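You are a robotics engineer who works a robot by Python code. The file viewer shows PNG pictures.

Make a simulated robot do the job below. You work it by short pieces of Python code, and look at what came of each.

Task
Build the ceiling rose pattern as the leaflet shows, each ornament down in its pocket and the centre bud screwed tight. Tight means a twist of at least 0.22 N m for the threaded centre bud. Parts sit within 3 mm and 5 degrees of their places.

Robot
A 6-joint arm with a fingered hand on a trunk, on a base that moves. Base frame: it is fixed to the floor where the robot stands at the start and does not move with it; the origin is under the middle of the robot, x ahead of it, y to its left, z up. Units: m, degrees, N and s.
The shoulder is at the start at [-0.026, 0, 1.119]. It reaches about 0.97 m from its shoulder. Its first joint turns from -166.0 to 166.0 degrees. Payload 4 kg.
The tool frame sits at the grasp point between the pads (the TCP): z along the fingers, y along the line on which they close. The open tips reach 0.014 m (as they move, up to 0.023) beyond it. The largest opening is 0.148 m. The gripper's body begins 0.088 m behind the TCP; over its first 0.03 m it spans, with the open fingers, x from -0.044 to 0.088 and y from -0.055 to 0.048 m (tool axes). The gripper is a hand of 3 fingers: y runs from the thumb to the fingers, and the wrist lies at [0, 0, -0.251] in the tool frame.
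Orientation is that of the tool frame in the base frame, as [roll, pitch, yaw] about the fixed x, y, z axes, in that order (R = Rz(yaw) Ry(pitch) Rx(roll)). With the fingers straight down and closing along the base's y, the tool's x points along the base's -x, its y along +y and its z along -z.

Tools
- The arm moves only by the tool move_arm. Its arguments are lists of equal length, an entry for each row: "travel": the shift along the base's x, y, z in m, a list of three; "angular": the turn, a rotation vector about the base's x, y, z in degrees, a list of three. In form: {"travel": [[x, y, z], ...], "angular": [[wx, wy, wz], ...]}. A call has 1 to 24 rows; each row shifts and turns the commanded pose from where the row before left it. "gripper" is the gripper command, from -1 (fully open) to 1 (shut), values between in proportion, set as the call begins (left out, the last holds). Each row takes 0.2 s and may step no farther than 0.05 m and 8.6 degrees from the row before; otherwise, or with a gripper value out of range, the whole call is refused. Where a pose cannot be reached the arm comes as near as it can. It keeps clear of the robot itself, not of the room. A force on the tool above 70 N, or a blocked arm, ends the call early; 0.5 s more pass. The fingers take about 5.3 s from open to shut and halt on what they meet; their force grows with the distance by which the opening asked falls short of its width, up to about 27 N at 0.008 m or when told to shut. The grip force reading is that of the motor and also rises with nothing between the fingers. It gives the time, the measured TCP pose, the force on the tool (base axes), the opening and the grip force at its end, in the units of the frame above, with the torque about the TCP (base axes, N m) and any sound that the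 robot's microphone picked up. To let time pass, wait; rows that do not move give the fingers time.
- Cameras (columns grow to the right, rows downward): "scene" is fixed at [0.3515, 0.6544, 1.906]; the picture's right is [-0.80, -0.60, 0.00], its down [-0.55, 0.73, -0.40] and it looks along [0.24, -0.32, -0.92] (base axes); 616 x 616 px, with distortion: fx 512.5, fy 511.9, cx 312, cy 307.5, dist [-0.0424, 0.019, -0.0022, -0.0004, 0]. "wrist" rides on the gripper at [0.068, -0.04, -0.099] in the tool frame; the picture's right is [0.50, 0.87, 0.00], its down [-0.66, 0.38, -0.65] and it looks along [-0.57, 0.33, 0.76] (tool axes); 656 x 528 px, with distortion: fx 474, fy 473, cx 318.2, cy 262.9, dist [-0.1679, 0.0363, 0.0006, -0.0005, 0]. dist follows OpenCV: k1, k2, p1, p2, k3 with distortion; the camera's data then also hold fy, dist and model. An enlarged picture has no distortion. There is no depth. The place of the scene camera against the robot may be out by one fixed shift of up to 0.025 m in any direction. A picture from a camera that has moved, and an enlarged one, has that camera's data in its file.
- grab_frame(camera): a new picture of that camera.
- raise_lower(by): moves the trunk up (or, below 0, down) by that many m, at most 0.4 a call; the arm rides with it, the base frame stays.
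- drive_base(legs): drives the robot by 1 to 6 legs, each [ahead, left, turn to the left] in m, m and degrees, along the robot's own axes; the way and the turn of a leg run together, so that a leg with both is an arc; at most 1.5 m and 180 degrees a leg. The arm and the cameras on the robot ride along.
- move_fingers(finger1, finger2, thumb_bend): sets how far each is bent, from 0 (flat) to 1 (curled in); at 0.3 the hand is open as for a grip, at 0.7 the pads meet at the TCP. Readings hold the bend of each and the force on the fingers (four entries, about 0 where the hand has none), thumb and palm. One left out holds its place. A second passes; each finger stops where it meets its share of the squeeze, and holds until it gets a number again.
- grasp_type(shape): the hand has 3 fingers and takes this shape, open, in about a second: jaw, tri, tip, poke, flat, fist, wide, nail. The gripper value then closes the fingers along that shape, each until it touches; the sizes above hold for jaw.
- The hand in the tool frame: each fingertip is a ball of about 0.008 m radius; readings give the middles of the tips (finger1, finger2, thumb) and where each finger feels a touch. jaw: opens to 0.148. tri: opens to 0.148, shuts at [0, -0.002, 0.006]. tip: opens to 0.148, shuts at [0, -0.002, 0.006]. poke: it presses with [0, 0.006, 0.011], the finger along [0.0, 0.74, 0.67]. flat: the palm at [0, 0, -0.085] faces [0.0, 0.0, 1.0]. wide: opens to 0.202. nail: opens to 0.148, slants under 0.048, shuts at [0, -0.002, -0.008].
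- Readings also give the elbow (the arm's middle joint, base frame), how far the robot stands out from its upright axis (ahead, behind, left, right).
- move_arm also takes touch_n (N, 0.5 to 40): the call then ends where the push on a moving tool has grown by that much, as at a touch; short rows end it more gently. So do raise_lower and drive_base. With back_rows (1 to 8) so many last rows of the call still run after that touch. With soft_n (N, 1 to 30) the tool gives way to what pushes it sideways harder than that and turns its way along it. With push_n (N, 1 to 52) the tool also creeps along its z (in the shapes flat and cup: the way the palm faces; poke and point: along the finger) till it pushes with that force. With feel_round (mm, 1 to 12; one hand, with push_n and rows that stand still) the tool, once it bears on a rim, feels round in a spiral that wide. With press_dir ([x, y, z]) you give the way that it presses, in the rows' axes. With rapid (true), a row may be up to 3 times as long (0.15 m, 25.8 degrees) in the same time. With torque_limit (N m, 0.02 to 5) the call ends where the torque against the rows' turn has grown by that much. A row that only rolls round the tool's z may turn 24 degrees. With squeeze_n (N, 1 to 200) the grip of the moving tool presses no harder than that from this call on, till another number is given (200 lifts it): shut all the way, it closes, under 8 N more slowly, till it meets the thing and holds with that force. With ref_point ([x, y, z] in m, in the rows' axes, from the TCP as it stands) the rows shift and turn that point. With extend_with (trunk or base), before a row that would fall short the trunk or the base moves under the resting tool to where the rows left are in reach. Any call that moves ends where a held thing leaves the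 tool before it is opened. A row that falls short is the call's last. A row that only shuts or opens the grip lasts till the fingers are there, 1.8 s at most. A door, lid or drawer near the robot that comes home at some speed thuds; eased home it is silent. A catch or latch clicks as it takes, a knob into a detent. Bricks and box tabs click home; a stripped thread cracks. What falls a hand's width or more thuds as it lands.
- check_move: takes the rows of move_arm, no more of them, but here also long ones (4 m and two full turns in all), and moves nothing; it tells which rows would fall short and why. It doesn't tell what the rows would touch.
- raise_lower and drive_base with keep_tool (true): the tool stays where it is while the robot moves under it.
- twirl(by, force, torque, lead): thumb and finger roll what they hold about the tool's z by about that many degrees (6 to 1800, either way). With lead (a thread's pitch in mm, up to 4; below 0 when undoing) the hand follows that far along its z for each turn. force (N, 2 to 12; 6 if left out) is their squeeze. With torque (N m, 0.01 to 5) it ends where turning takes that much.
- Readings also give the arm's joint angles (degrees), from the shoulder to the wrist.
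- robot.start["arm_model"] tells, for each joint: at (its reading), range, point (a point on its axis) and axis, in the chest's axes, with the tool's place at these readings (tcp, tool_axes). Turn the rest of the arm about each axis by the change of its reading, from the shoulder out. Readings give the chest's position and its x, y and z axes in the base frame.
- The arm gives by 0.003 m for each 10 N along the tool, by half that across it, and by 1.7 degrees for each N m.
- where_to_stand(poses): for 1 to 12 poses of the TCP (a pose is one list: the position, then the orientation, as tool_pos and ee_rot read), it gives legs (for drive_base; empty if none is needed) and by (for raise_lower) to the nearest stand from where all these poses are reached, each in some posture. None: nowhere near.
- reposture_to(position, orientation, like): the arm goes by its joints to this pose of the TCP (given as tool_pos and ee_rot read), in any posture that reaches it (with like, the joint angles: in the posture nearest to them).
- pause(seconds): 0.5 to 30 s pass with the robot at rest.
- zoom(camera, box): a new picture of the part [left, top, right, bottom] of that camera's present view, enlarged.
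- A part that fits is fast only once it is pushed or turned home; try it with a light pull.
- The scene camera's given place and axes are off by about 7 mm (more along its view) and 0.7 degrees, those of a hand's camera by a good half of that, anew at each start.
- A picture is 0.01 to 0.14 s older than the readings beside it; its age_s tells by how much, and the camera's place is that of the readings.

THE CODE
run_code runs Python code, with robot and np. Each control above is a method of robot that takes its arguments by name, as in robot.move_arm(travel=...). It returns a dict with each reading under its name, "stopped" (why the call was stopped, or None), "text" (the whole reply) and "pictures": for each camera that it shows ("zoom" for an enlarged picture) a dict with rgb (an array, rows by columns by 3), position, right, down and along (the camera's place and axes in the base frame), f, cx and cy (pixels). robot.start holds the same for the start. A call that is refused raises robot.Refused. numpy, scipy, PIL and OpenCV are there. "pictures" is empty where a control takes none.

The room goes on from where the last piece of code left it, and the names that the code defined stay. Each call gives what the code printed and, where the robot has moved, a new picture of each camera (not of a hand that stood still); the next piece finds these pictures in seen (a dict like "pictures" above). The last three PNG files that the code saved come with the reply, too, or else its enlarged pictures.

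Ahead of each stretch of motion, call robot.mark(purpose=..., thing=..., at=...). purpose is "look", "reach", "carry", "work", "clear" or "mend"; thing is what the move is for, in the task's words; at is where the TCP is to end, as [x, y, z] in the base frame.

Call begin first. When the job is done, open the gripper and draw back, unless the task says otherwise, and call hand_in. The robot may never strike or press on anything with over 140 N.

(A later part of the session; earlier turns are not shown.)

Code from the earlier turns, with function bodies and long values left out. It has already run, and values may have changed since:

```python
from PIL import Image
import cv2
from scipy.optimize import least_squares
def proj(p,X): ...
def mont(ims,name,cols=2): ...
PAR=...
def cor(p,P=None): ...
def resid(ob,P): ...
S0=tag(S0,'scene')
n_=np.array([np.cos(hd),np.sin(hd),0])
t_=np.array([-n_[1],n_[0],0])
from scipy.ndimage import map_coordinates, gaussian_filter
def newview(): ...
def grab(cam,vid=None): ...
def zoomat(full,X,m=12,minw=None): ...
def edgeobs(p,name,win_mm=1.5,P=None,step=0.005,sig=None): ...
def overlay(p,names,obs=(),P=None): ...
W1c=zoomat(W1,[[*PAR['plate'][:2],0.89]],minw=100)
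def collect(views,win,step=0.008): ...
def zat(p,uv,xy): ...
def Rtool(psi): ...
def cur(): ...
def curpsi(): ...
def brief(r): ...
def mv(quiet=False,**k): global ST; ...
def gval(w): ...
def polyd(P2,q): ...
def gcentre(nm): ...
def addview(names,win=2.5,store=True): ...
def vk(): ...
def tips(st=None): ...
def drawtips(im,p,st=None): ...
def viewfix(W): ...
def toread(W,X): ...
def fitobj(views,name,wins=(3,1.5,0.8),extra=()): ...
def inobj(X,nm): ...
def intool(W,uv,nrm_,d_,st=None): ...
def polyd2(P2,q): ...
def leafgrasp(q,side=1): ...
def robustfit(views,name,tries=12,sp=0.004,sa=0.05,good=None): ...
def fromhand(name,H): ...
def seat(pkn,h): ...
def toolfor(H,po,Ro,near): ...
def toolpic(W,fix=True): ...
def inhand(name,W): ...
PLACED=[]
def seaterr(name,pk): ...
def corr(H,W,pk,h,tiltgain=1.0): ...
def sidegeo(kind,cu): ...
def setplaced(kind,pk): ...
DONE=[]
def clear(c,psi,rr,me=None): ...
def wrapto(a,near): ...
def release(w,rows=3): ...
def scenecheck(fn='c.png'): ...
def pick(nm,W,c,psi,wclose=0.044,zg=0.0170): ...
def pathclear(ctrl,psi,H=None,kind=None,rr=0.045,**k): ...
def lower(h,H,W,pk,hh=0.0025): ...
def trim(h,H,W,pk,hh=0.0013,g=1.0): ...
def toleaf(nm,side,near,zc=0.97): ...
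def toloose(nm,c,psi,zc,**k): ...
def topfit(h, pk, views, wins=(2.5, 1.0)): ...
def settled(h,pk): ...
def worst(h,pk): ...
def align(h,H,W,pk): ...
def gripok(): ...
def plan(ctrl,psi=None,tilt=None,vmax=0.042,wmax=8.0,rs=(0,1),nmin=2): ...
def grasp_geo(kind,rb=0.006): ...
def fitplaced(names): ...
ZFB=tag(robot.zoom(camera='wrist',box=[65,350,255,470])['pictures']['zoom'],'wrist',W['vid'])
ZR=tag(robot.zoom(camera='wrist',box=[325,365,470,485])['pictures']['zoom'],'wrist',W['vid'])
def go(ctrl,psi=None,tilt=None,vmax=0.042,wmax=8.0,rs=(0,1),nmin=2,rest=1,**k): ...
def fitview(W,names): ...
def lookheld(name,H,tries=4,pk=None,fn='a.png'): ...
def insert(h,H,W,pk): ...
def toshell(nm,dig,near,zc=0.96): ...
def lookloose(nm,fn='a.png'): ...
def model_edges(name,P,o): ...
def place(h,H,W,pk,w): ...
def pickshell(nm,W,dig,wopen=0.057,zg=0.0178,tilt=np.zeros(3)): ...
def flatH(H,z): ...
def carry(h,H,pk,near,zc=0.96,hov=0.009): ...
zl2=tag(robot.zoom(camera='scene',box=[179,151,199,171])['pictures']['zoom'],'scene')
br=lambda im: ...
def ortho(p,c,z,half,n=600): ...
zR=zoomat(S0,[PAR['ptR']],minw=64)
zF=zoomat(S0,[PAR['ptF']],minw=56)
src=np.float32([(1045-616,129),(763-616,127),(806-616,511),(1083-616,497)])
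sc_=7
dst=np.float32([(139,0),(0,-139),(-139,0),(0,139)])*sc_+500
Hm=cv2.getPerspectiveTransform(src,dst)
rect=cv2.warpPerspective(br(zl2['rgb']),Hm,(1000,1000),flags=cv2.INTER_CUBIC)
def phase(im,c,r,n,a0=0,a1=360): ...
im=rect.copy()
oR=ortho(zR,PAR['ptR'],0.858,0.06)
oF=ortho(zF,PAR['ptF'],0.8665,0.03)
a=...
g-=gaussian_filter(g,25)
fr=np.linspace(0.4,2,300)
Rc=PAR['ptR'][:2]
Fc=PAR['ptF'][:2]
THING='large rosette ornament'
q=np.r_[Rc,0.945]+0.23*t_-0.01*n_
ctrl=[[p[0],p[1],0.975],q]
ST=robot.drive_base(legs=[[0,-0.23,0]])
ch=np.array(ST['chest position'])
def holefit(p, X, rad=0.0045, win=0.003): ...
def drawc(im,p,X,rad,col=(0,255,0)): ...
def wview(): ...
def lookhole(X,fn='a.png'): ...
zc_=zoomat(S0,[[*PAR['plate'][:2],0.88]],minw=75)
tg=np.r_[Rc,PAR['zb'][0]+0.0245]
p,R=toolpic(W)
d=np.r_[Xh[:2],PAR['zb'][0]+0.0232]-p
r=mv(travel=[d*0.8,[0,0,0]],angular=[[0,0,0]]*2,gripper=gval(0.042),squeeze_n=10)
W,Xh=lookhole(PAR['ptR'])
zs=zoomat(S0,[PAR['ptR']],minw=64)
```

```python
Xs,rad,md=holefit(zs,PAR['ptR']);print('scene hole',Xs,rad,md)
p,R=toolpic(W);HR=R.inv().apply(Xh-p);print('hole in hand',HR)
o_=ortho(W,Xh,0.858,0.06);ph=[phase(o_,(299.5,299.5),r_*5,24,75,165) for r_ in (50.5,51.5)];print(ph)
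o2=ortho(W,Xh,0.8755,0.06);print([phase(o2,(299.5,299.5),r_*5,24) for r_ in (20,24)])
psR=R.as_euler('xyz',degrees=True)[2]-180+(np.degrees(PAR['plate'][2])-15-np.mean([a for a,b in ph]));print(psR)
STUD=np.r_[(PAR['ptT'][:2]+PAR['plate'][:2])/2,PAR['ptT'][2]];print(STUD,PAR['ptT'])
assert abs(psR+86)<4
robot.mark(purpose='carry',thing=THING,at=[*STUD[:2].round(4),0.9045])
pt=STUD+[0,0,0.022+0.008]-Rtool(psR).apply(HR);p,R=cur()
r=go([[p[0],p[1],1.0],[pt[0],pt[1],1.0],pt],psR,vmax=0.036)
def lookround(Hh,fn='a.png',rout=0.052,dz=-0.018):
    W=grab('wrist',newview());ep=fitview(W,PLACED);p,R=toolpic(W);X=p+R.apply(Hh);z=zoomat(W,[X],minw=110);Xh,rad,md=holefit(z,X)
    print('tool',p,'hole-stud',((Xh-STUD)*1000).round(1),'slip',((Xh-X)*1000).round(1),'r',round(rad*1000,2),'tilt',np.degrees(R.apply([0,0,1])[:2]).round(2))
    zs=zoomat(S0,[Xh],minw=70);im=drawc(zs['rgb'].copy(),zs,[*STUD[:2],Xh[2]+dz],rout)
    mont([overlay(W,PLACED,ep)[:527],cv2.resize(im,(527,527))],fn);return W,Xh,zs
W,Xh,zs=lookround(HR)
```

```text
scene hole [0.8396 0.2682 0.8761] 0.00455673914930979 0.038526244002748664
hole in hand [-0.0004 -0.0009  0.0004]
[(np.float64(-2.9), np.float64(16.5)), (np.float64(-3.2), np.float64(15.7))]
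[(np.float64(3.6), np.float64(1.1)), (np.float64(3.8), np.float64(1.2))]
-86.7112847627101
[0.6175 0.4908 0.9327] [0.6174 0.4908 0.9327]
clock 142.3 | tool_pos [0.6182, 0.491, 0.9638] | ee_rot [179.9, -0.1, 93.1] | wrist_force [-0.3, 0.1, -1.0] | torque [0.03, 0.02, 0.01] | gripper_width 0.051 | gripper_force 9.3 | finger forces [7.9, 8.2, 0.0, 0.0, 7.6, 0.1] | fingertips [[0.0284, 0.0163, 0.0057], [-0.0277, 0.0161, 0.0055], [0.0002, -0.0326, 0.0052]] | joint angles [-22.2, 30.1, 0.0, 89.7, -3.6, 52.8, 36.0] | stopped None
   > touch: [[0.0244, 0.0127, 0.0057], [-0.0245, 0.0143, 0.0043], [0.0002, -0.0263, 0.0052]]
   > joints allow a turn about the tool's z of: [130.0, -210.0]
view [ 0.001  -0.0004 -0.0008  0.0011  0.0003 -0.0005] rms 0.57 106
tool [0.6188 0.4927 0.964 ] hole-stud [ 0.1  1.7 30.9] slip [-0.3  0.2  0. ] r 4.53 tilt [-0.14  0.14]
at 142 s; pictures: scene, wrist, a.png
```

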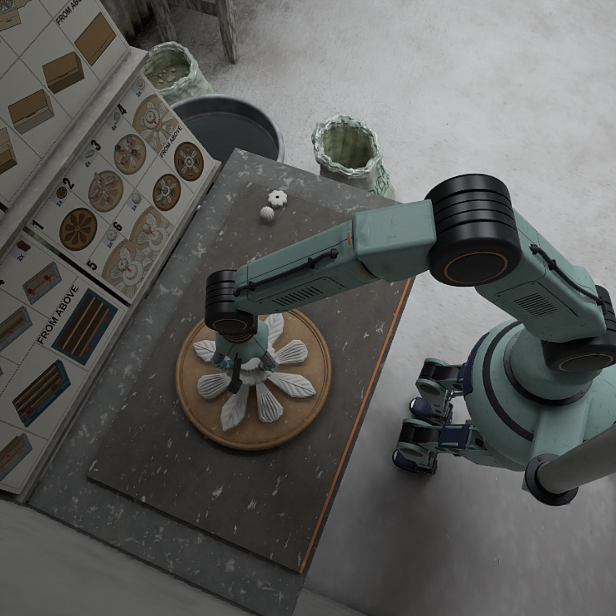

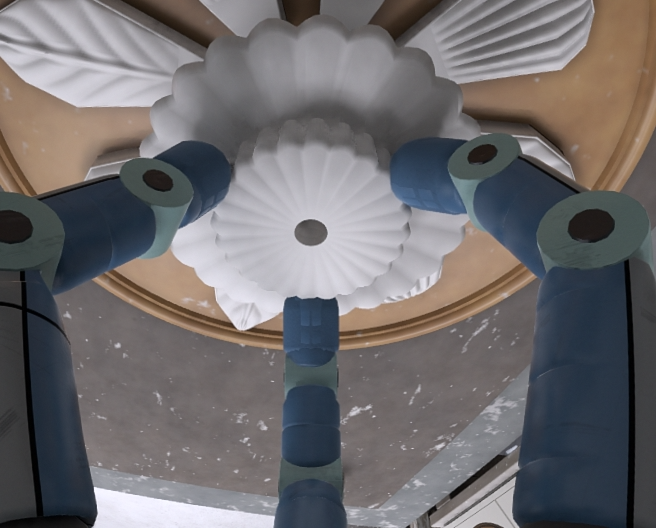

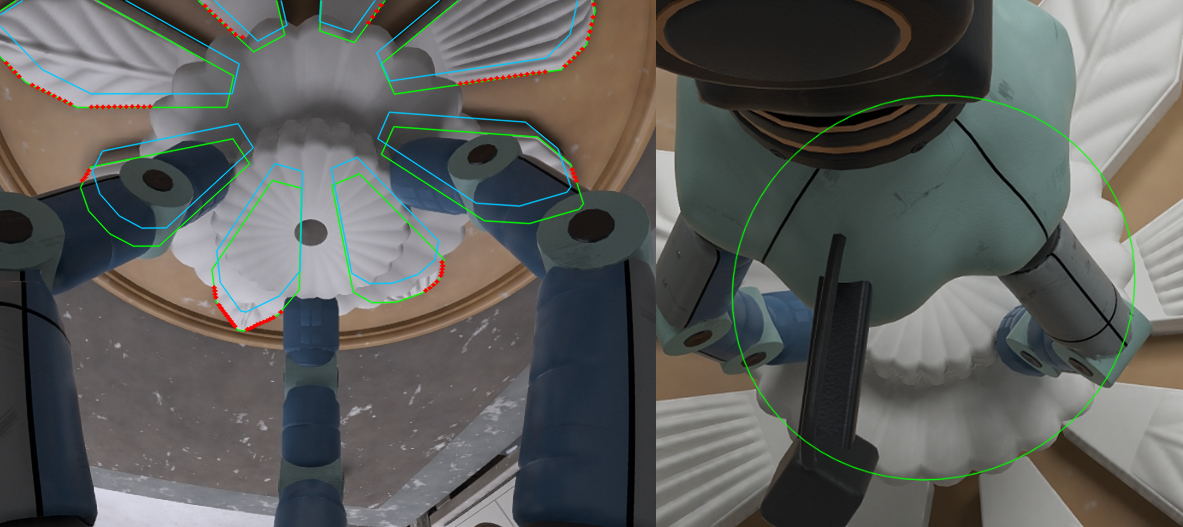

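```python
d=(STUD-Xh)[:2]*0.9
T=[[d[0],d[1],-0.003],[0,0,-0.003],[0,0,-0.002],[0,0,-0.002],[0,0,-0.002],[0,0,-0.003]]+[[0,0,-0.005]]*8+[[0,0,-0.002]]+[[0,0,-0.0012]]*4
r=mv(travel=T,angular=np.zeros((len(T),3)),touch_n=5)
W,Xh,zs=lookround(HR)
```

```text
clock 145.0 | tool_pos [0.6179, 0.49, 0.9327] | ee_rot [179.9, -0.2, 93.1] | wrist_force [-1.5, 2.4, 0.7] | torque [0.02, 0.03, 0.01] | gripper_width 0.0508 | gripper_force 9.7 | finger forces [8.9, 7.8, 0.0, 0.1, 8.7, 0.0] | fingertips [[0.0284, 0.0163, 0.0057], [-0.0276, 0.0163, 0.0063], [0.0002, -0.0325, 0.0054]] | joint angles [-21.8, 32.5, 0.0, 91.1, -3.6, 49.0, 35.8] | stopped stopped in row 11: the force on the tool changed by as much as was asked; the commanded pose now lies on the row's line, as far along as the tool got
   > touch: [[0.0242, 0.0134, 0.0066], [-0.0228, 0.0139, 0.0062], [-0.0002, -0.0268, 0.0048]]
   > joints allow a turn about the tool's z of: [130.0, -210.0]
   > stopped in row 11: the force on the tool changed by as much as was asked; the commanded pose now lies on the row's line, as far along as the tool got
view [ 0.0014  0.0002 -0.0008  0.0021 -0.0002  0.    ] rms 0.61 137
tool [0.6189 0.4907 0.9337] hole-stud [ 0.4 -0.1  0.6] slip [-0.1  0.3  0. ] r 4.52 tilt [-0.05  0.26]
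at 145 s; pictures: scene, wrist, a.png
```

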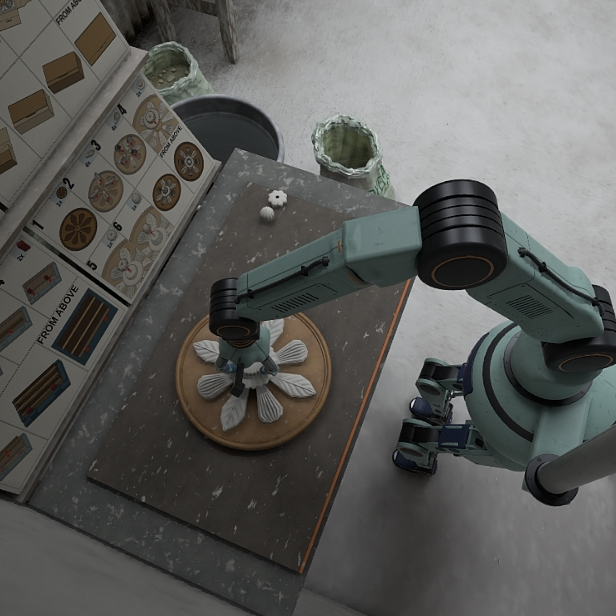

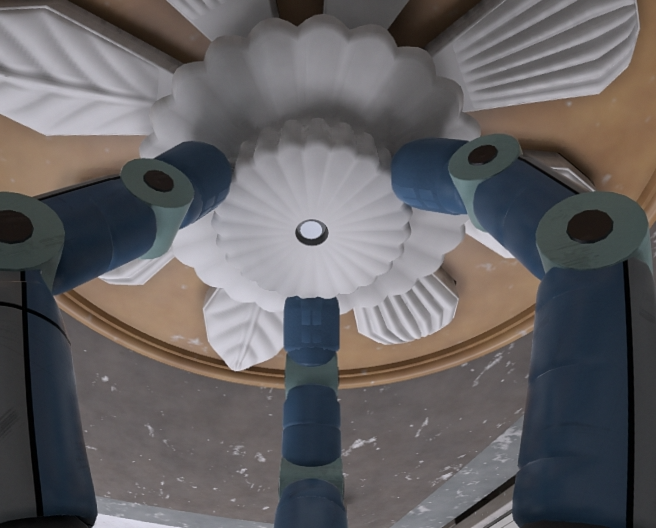

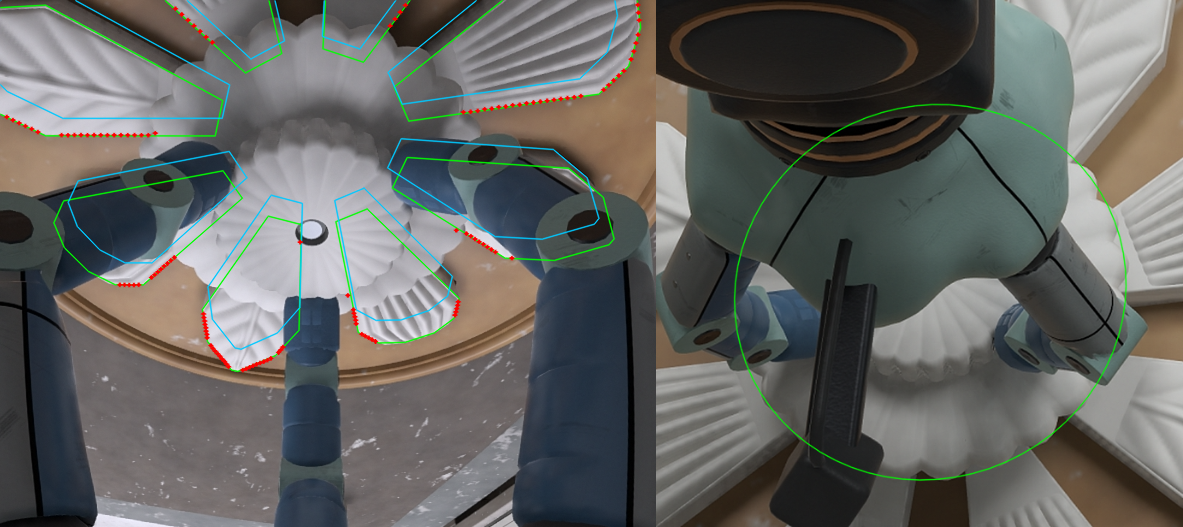

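```python
T=[[-0.0006,0.0009,-0.004]]+[[0,0,-0.005]]*4+[[0,0,-0.002]]+[[0,0,-0.0012]]*4
r=mv(travel=T,angular=np.zeros((len(T),3)),touch_n=8)
W,Xh,zs=lookround(HR)
o_=ortho(W,STUD,Xh[2]-0.0181,0.06);print([phase(o_,(299.5,299.5),r_*5,24,75,165) for r_ in (50.5,51.5)]);o2=ortho(W,STUD,Xh[2]-0.0006,0.06);print([phase(o2,(299.5,299.5),r_*5,24) for r_ in (20,24)])
im=o_.copy()
for a in np.radians(np.arange(0,180,45))+PAR['plate'][2]:
    d=np.array([np.cos(a),-np.sin(a)])*299;cv2.line(im,tuple(np.int32(300-d)),tuple(np.int32(300+d)),(255,0,0),1)
Image.fromarray(im).save('b.png')
```

```text
clock 146.1 | tool_pos [0.6197, 0.4923, 0.9313] | ee_rot [179.9, -0.1, 93.1] | wrist_force [-1.7, 1.0, -0.3] | torque [-0.02, 0.02, 0.05] | gripper_width 0.051 | gripper_force 10.3 | finger forces [8.6, 8.6, 0.0, 0.1, 8.5, 0.0] | fingertips [[0.0273, 0.0162, 0.0061], [-0.0292, 0.0164, 0.0061], [0.0002, -0.0325, 0.0054]] | joint angles [-21.9, 32.8, 0.0, 90.9, -3.7, 49.0, 36.0] | stopped stopped in row 3: the force on the tool changed by as much as was asked; the commanded pose now lies on the row's line, as far along as the tool got
   > touch: [[0.0236, 0.013, 0.0048], [-0.0241, 0.0143, 0.0056], [0.0001, -0.027, 0.0046]]
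   > joints allow a turn about the tool's z of: [130.0, -210.0]
   > stopped in row 3: the force on the tool changed by as much as was asked; the commanded pose now lies on the row's line, as far along as the tool got
view [ 0.0011 -0.0005  0.      0.0019  0.0009 -0.0013] rms 0.6 138
tool [0.6192 0.4916 0.9321] hole-stud [ 0.8  0.1 -1. ] slip [-0.1 -0.3  0. ] r 4.53 tilt [-0.13  0.21]
[(np.float64(-0.7), np.float64(7.6)), (np.float64(-0.6), np.float64(9.1))]
[(np.float64(6.1), np.float64(1.0)), (np.float64(6.2), np.float64(0.8))]
at 146 s; pictures: scene, wrist, a.png, b.png
```

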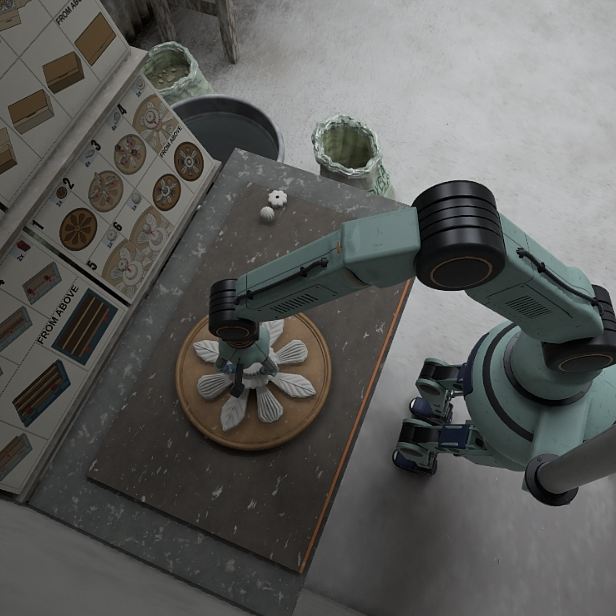

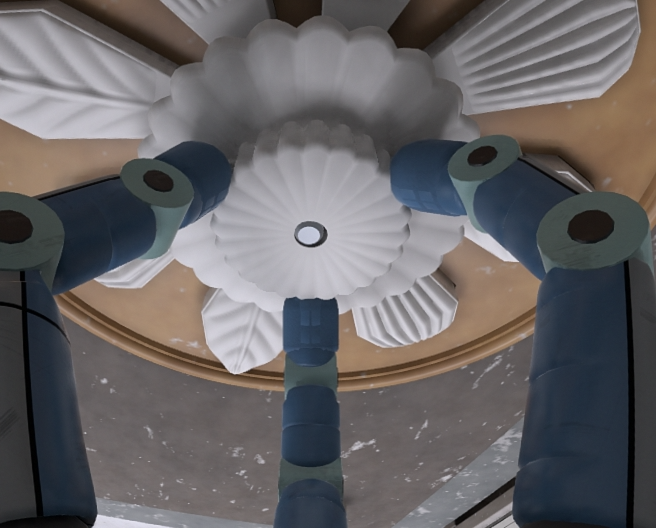

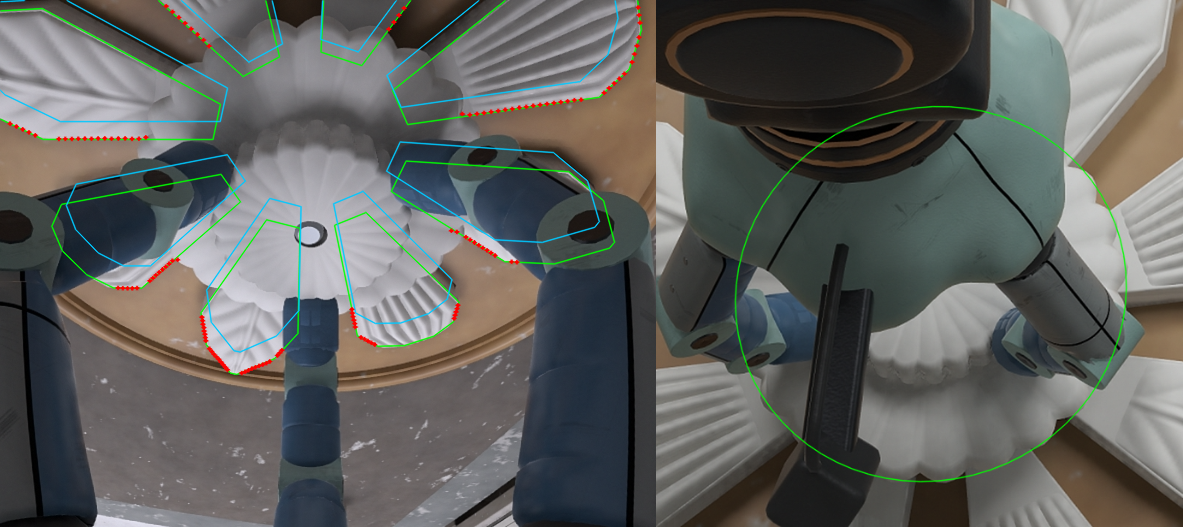

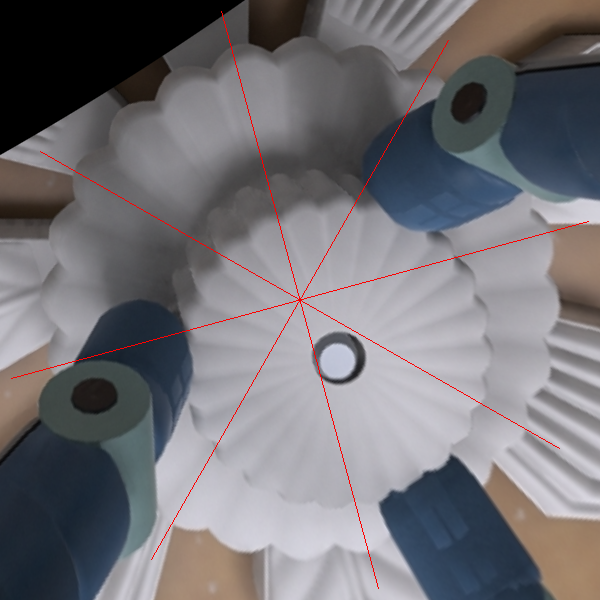

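```python
z=zoomat(W,[Xh],minw=70)
def discfit(p,X,rad=0.003):
    q=dict(p);q['rgb']=255-p['rgb'];return holefit(q,X,rad,0.0012)
Xs,rs_,md=discfit(z,STUD);print((Xs-STUD)*1000,rs_,md,(Xs-Xh)*1000)
im=drawc(drawc(z['rgb'].copy(),z,Xs,rs_),z,Xh,0.00453,(255,0,0));Image.fromarray(im).save('a.png')
Image.fromarray(cv2.resize(W1c['rgb'][190:460,240:400],None,fx=3,fy=3,interpolation=cv2.INTER_CUBIC)).save('b.png')
```

```text
[0.126  0.1381 0.    ] 0.002987120848702288 0.016193030734644714 [-0.6373  0.0574  0.9869]
at 146 s; pictures: a.png, b.png
```

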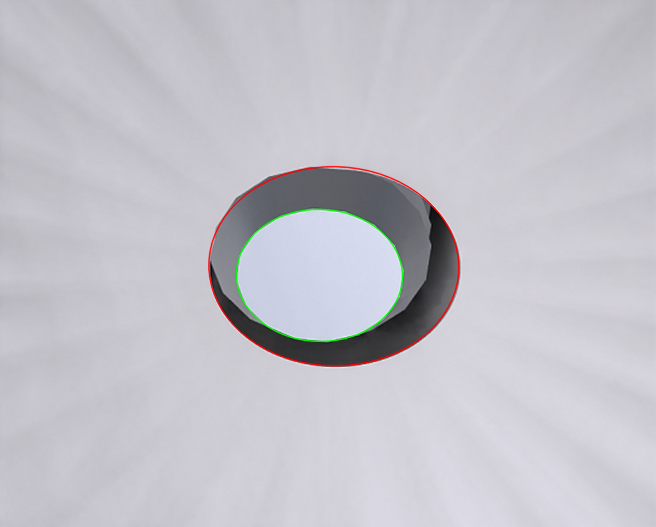

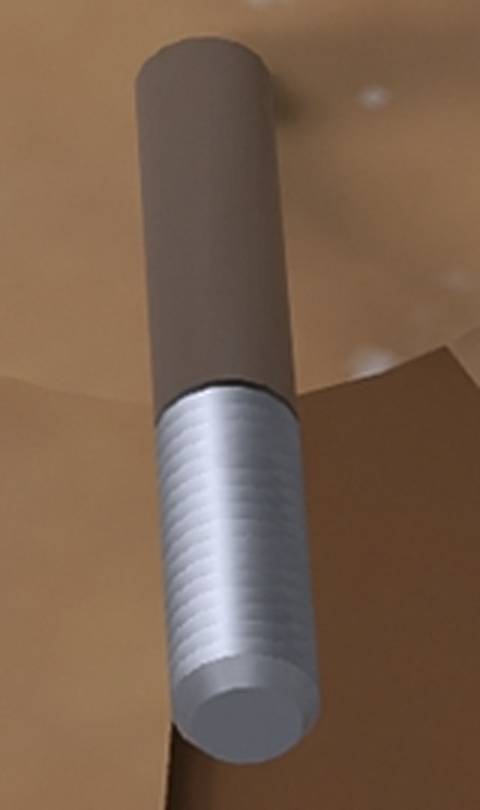

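```python
def studoff(Hh):
    W=grab('wrist',newview());fitview(W,PLACED);p,R=toolpic(W);X=p+R.apply(Hh);z=zoomat(W,[X],minw=70);Xh,rad,md=holefit(z,X,win=0.0015);Xs,rs_,md=discfit(z,STUD)
    Image.fromarray(drawc(drawc(z['rgb'].copy(),z,Xs,rs_),z,Xh,rad,(255,0,0))).save('b.png');print('stud-hole',((Xs-Xh)*1000).round(2),rad,rs_);return Xs-Xh
r=mv(travel=[[-0.0012,0.0002,0.0005],[0,0,0],[0,0,0]],angular=np.zeros((3,3)))
d=studoff(HR)
if np.linalg.norm(d[:2])<0.35:
    T=[[d[0]*.7,d[1]*.7,-0.002],[0,0,-0.003]]+[[0,0,-0.005]]*4+[[0,0,-0.0012]]*3
    r=mv(travel=T,angular=np.zeros((len(T),3)),touch_n=6);W,Xh,zs=lookround(HR)
```

```text
clock 146.7 | tool_pos [0.6171, 0.4906, 0.9326] | ee_rot [179.9, -0.2, 93.1] | wrist_force [-0.2, -0.4, -2.0] | torque [0.0, 0.02, 0.03] | gripper_width 0.0511 | gripper_force 9.8 | finger forces [8.9, 8.7, 0.1, 0.0, 7.3, 0.0] | fingertips [[0.0273, 0.0162, 0.0061], [-0.0286, 0.0168, 0.0052], [0.0002, -0.0325, 0.0054]] | joint angles [-21.9, 32.5, 0.0, 91.3, -3.8, 48.8, 36.1] | stopped None
   > mean force: [-0.05, 0.05, -1.49]
   > touch: [[0.0235, 0.0127, 0.0046], [-0.0244, 0.0142, 0.0062], [-0.0003, -0.0275, 0.0054]]
   > joints allow a turn about the tool's z of: [130.0, -210.0]
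view [ 0.0002  0.0001  0.001   0.0013 -0.0003  0.0003] rms 0.6 137
stud-hole [0.45 0.35 0.1 ] 0.004520626775063054 0.0029800154357736155
clock 148.8 | tool_pos [0.6171, 0.4908, 0.9052] | ee_rot [179.9, -0.2, 93.1] | wrist_force [0.7, -0.3, 0.2] | torque [0.01, -0.05, 0.01] | gripper_width 0.0512 | gripper_force 10.6 | finger forces [8.9, 9.3, 0.1, 0.1, 7.8, 0.1] | fingertips [[0.0273, 0.0162, 0.0061], [-0.0276, 0.0162, 0.0045], [0.0002, -0.0325, 0.0054]] | joint angles [-21.8, 35.0, 0.0, 92.0, -4.0, 45.6, 36.3] | stopped None
   > touch: [[0.0241, 0.0136, 0.0052], [-0.0237, 0.0136, 0.0052], [0.0004, -0.0271, 0.005]]
   > joints allow a turn about the tool's z of: [130.0, -210.0]
view [ 0.0015  0.0006 -0.0008  0.0005  0.0007 -0.0016] rms 0.49 133
tool [0.6177 0.4912 0.9051] hole-stud [ -0.4  -0.3 -28. ] slip [ 0.3 -0.2  0. ] r 4.57 tilt [0.04 0.24]
at 149 s; pictures: scene, wrist, b.png, a.png
```

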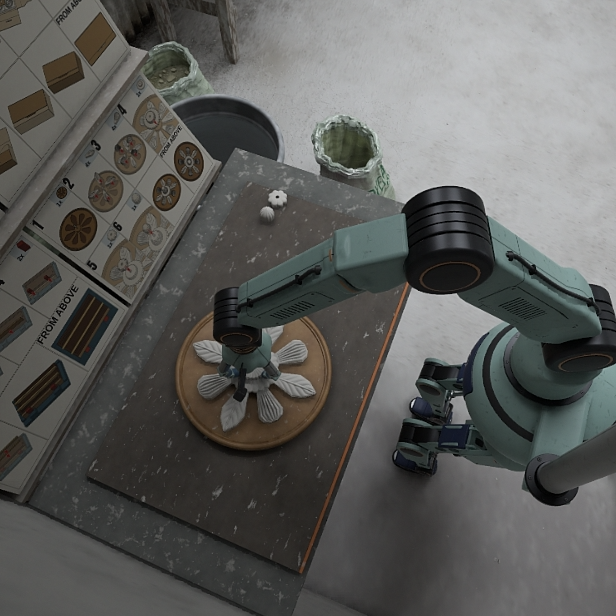

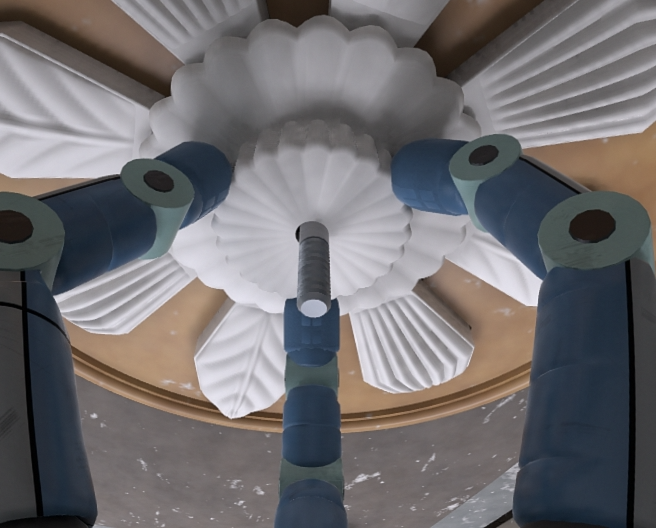

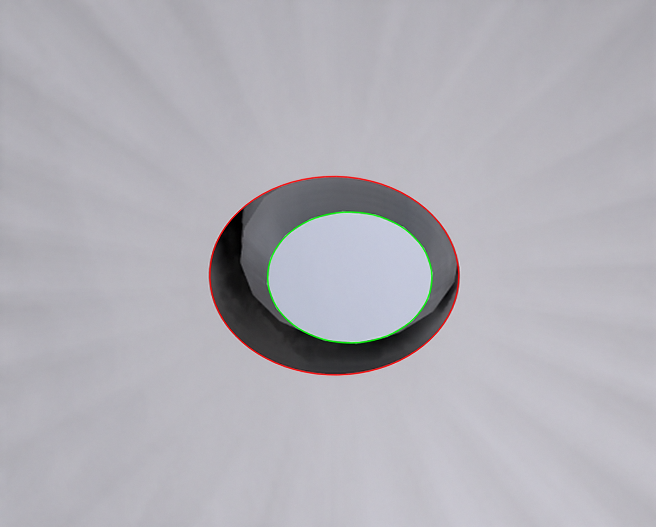

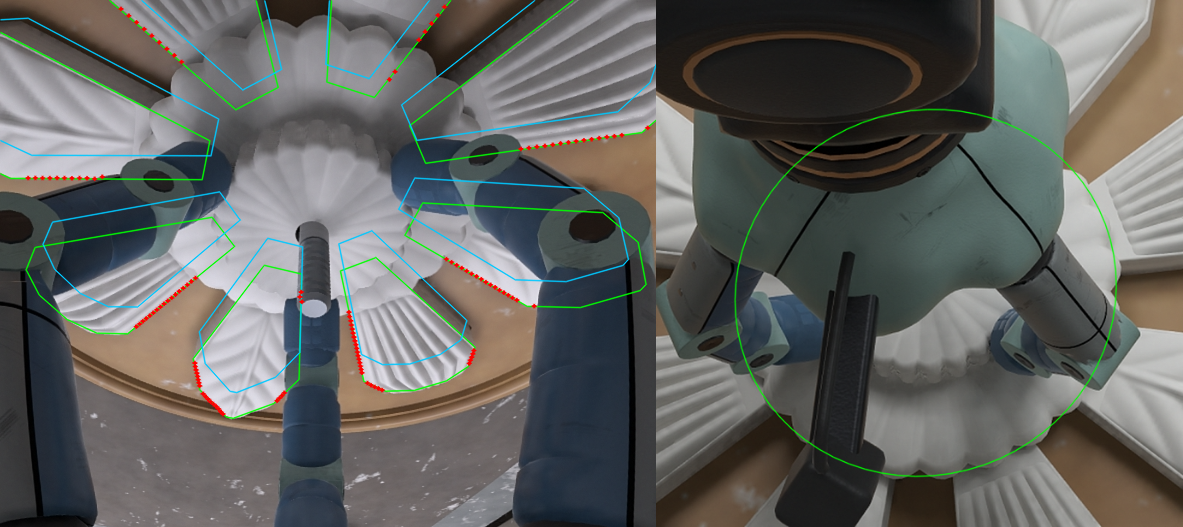

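```python
r=mv(travel=[[0.0002,0.0002,-0.0008],[0,0,-0.0008],[0,0,-0.0006]],angular=[[0,0,0.5],[0,0,0],[0,0,0]],touch_n=3)
release(0.062,rows=2)
W,Xh,zs=lookround(HR)
THING='small flower ornament'
robot.mark(purpose='reach',thing=THING,at=[*Fc.round(4),0.8695])
p,R=cur();ctrl=[[p[0],p[1],1.0],[*Fc,1.0],[*Fc,0.893]];assert pathclear(ctrl,-99.8,rr=0.039,rs=(0.12,0.88))>0.012
r=go(ctrl,-99.8,rs=(0.12,0.88))
W,Xh=lookhole(PAR['ptF'])
zc_=zoomat(S0,[[*PAR['plate'][:2],0.88]],minw=75);o_=ortho(zc_,STUD,0.8865,0.06);print([phase(o_,(299.5,299.5),r_*5,24) for r_ in (50,51)]);Image.fromarray(o_).save('c.png')
```

```text
clock 150.0 | tool_pos [0.6171, 0.491, 0.9049] | ee_rot [179.9, -0.1, 93.6] | wrist_force [0.0, 0.2, 0.2] | torque [0.0, -0.03, -0.02] | gripper_width 0.0516 | gripper_force 10.4 | finger forces [8.9, 9.5, 0.1, 0.0, 8.4, 0.1] | fingertips [[0.0273, 0.0162, 0.0061], [-0.0287, 0.0161, 0.0048], [0.0002, -0.0325, 0.0054]] | joint angles [-21.8, 35.1, 0.0, 91.9, -4.0, 45.7, 35.9] | stopped stopped in row 3: the force on the tool changed by as much as was asked; the commanded pose now lies on the row's line, as far along as the tool got
   > touch: [[0.024, 0.0138, 0.0057], [-0.0245, 0.0137, 0.0051], [0.0002, -0.0277, 0.0052]]
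   > joints allow a turn about the tool's z of: [130.0, -210.0]
   > stopped in row 3: the force on the tool changed by as much as was asked; the commanded pose now lies on the row's line, as far along as the tool got
clock 151.4 | tool_pos [0.6182, 0.4906, 0.9053] | ee_rot [179.8, -0.1, 93.6] | wrist_force [0.0, 0.3, 0.3] | torque [0.01, -0.01, 0.03] | gripper_width 0.0626 | gripper_force 0.1 | finger forces [0.0, 0.0, 0.1, 0.0, 0.0, 0.1] | fingertips [[0.0333, 0.0191, 0.0048], [-0.0328, 0.0189, 0.0052], [-0.0003, -0.0383, 0.005]] | joint angles [-21.8, 34.9, 0.0, 91.9, -4.0, 45.8, 35.8] | stopped None
   > joints allow a turn about the tool's z of: [130.0, -210.0]
view [ 0.0014  0.0001 -0.0002  0.0009  0.0012 -0.0011] rms 0.69 131
tool [0.6178 0.4914 0.9064] hole-stud [ -0.9   0.7 -26.7] slip [-0.3  0.6  0. ] r 4.53 tilt [-0.01  0.17]
rows 18 stud clearance 0.023 peak 1.0 turn -13
clock 155.3 | tool_pos [0.8504, 0.1227, 0.8947] | ee_rot [-179.9, 0.1, 80.3] | wrist_force [0.4, -1.3, -0.5] | torque [0.0, 0.0, -0.01] | gripper_width 0.0627 | gripper_force 0.0 | finger forces [0.0, 0.1, 0.0, 0.1, 0.0, 0.1] | fingertips [[0.0333, 0.0191, 0.0048], [-0.0328, 0.0189, 0.0052], [-0.0003, -0.0383, 0.005]] | joint angles [18.5, 55.3, 0.0, 52.2, 2.8, 65.0, 5.2] | stopped None
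   > joints allow a turn about the tool's z of: [160.0, -170.0]
hole [0.8499 0.1215 0.8681] r 4.55 res 0.007 vs guess [ 0.1 -0.3  0. ] tool [0.8504 0.1234 0.8945]
[(np.float64(-0.2), np.float64(6.9)), (np.float64(-0.2), np.float64(10.0))]
at 155 s; pictures: scene, wrist, a.png, c.png
```

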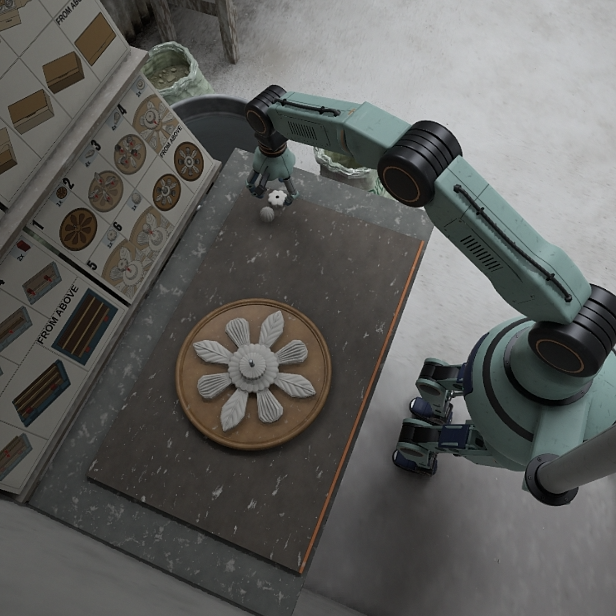

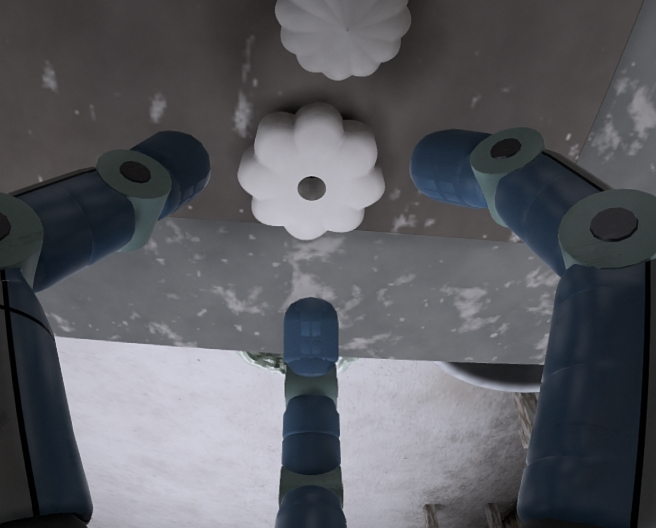

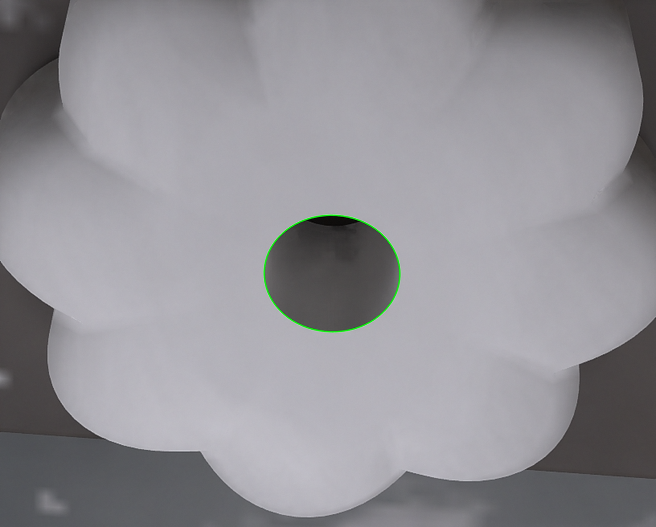

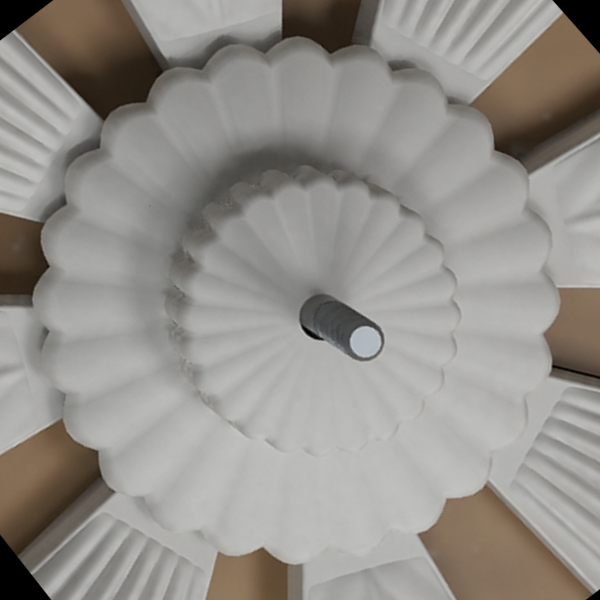

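```python
p,R=toolpic(W);d=np.r_[Xh[:2],0.8700]-p
r=mv(travel=[d*[.6,.6,.2],d*[.4,.4,.35],d*[0,0,.3],d*[0,0,.15]],angular=np.zeros((4,3)),gripper=gval(0.052))
W,Xh=lookhole(PAR['ptF']);p,R=toolpic(W);d=np.r_[Xh[:2],0]-p;d[2]=0.8690-(p[2]+r['tool_pos'][2])/2;print(d);assert np.linalg.norm(d)<0.005
r=mv(travel=[d*0.8,[0,0,0]],angular=[[0,0,0]]*2,gripper=gval(0.030),squeeze_n=10)
W,Xh=lookhole(PAR['ptF'])
zs=zoomat(S0,[PAR['ptF']],minw=50);Xs,rad,md=holefit(zs,PAR['ptF']);print('scene hole',Xs,rad,md)
p,R=toolpic(W);HF=R.inv().apply(Xh-p);print('hole in hand',HF)
oF=ortho(W,Xh,0.8665,0.03);oS=ortho(zs,Xs,0.8665,0.03);print([phase(oF,(299.5,299.5),r_*10,8,-160,20) for r_ in (20,21)],[phase(oS,(299.5,299.5),r_*10,8,-135,45) for r_ in (20,21)]);mont([oF,oS],'b.png')
```

```text
clock 156.5 | tool_pos [0.8474, 0.1207, 0.8709] | ee_rot [-179.9, 0.1, 80.3] | wrist_force [-1.0, -0.1, 0.8] | torque [-0.05, 0.0, -0.02] | gripper_width 0.0506 | gripper_force 0.1 | finger forces [0.0, 0.0, 0.0, 0.0, 0.0, 0.0] | fingertips [[0.0276, 0.0165, 0.0054], [-0.0263, 0.016, 0.0043], [0.0007, -0.0336, 0.0058]] | joint angles [18.6, 56.8, 0.0, 53.2, 2.9, 62.5, 4.9] | stopped None
   > joints allow a turn about the tool's z of: [160.0, -170.0]
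hole [0.8497 0.1208 0.8681] r 4.59 res 0.004 vs guess [-0.1 -1.   0. ] tool [0.8491 0.1215 0.8712]
[ 0.0005 -0.0007 -0.002 ]
clock 157.3 | tool_pos [0.8492, 0.1202, 0.8677] | ee_rot [-179.9, 0.1, 80.3] | wrist_force [0.1, -0.8, 0.3] | torque [0.03, 0.03, -0.02] | gripper_width 0.0418 | gripper_force 8.8 | finger forces [5.3, 5.1, 0.0, 0.1, 4.8, 0.0] | fingertips [[0.0241, 0.0144, 0.0043], [-0.0252, 0.0139, 0.0064], [-0.0004, -0.0287, 0.0063]] | joint angles [18.7, 57.1, 0.0, 53.0, 2.9, 62.5, 4.8] | stopped None
   > touch: [[0.0196, 0.0111, 0.0064], [-0.0198, 0.0108, 0.0064], [0.0018, -0.0227, 0.0061]]
   > joints allow a turn about the tool's z of: [160.0, -170.0]
hole [0.8481 0.1186 0.8681] r 4.03 res 0.534 vs guess [-1.6 -3.2  0. ] tool [0.8493 0.119  0.8694]
scene hole [0.8481 0.1193 0.8681] 0.004534027510434591 0.026000977430140283
hole in hand [-0.0005 -0.0011  0.0013]
[(np.float64(9.7), np.float64(9.4)), (np.float64(10.2), np.float64(28.9))] [(np.float64(10.6), np.float64(21.8)), (np.float64(10.4), np.float64(30.0))]
at 157 s; pictures: scene, wrist, a.png, b.png
```

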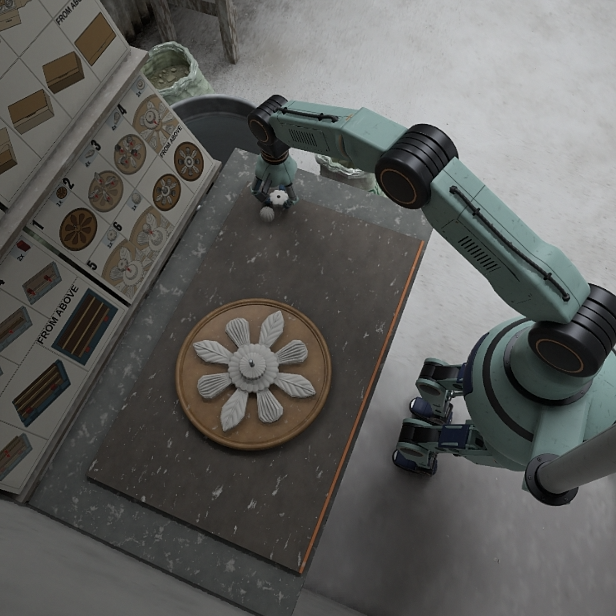

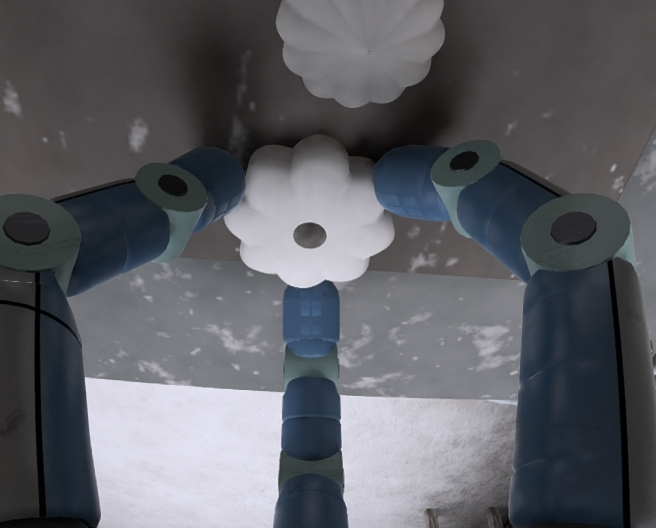

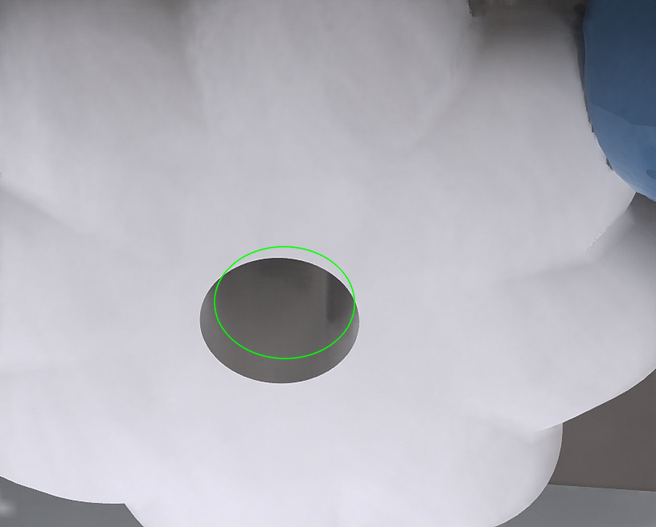

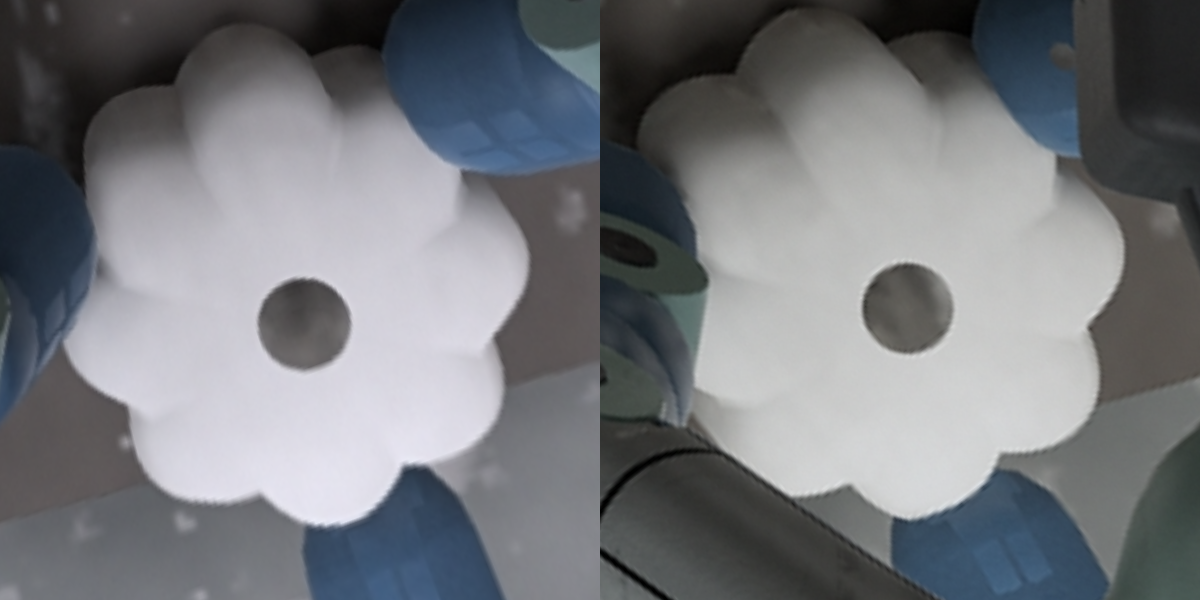

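```python
def holeinhand(W,guess):
    p,R=toolpic(W);X=p+R.apply(guess);z=zoomat(W,[X],minw=90);Xh,rad,md=holefit(z,X);Xh,rad,md=holefit(z,Xh)
    o=cor(W)['position'];Xh=o+(Xh-o)*0.00453/rad;print('r',rad,md);return R.inv().apply(Xh-p)
HF=holeinhand(W,[-0.001,-0.0005,0.0]);print(HF);assert np.linalg.norm(HF)<0.004
psF=curpsi()+4.8
robot.mark(purpose='carry',thing=THING,at=[*STUD[:2].round(4),0.9185])
pt=STUD+[0,0,0.0137+0.007]-Rtool(psF).apply(HF);p,R=cur()
r=go([[p[0],p[1],1.0],[pt[0],pt[1],0.99],pt],psF,vmax=0.038)
W,Xh,zs=lookround(HF,rout=0.022,dz=-0.012);print(holeinhand(W,HF))
oF=ortho(W,Xh,Xh[2]-0.0016,0.03);print([phase(oF,(299.5,299.5),r_*10,8,-160,20) for r_ in (20,21)])
```

```text
r 0.0045383006609376105 0.008698851386700415
[-0.0009 -0.0012 -0.0002]
clock 161.4 | tool_pos [0.6192, 0.4922, 0.9544] | ee_rot [179.7, 0.3, 84.9] | wrist_force [-0.1, -0.4, 0.9] | torque [0.0, 0.02, -0.03] | gripper_width 0.041 | gripper_force 9.9 | finger forces [9.4, 9.0, 0.0, 0.0, 8.9, 0.0] | fingertips [[0.0239, 0.0141, 0.0064], [-0.0242, 0.014, 0.0052], [0.0006, -0.0282, 0.0046]] | joint angles [-22.4, 31.1, 0.0, 89.7, -4.3, 52.0, 44.9] | stopped None
   > touch: [[0.0189, 0.0122, 0.0061], [-0.0195, 0.0117, 0.0048], [0.0011, -0.0219, 0.0051]]
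   > joints allow a turn about the tool's z of: [120.0, -210.0]
view [ 0.0017 -0.0003  0.0006  0.0009  0.0009 -0.0006] rms 0.72 149
tool [0.6193 0.4936 0.9547] hole-stud [ 1.   1.9 22.2] slip [ 0.4 -0.2  0. ] r 4.56 tilt [ 0.06 -0.29]
r 0.004561158238685829 0.0011582286611371354
[-0.0005 -0.001  -0.0009]
[(np.float64(14.0), np.float64(12.6)), (np.float64(12.1), np.float64(12.3))]
at 161 s; pictures: scene, wrist, a.png
```

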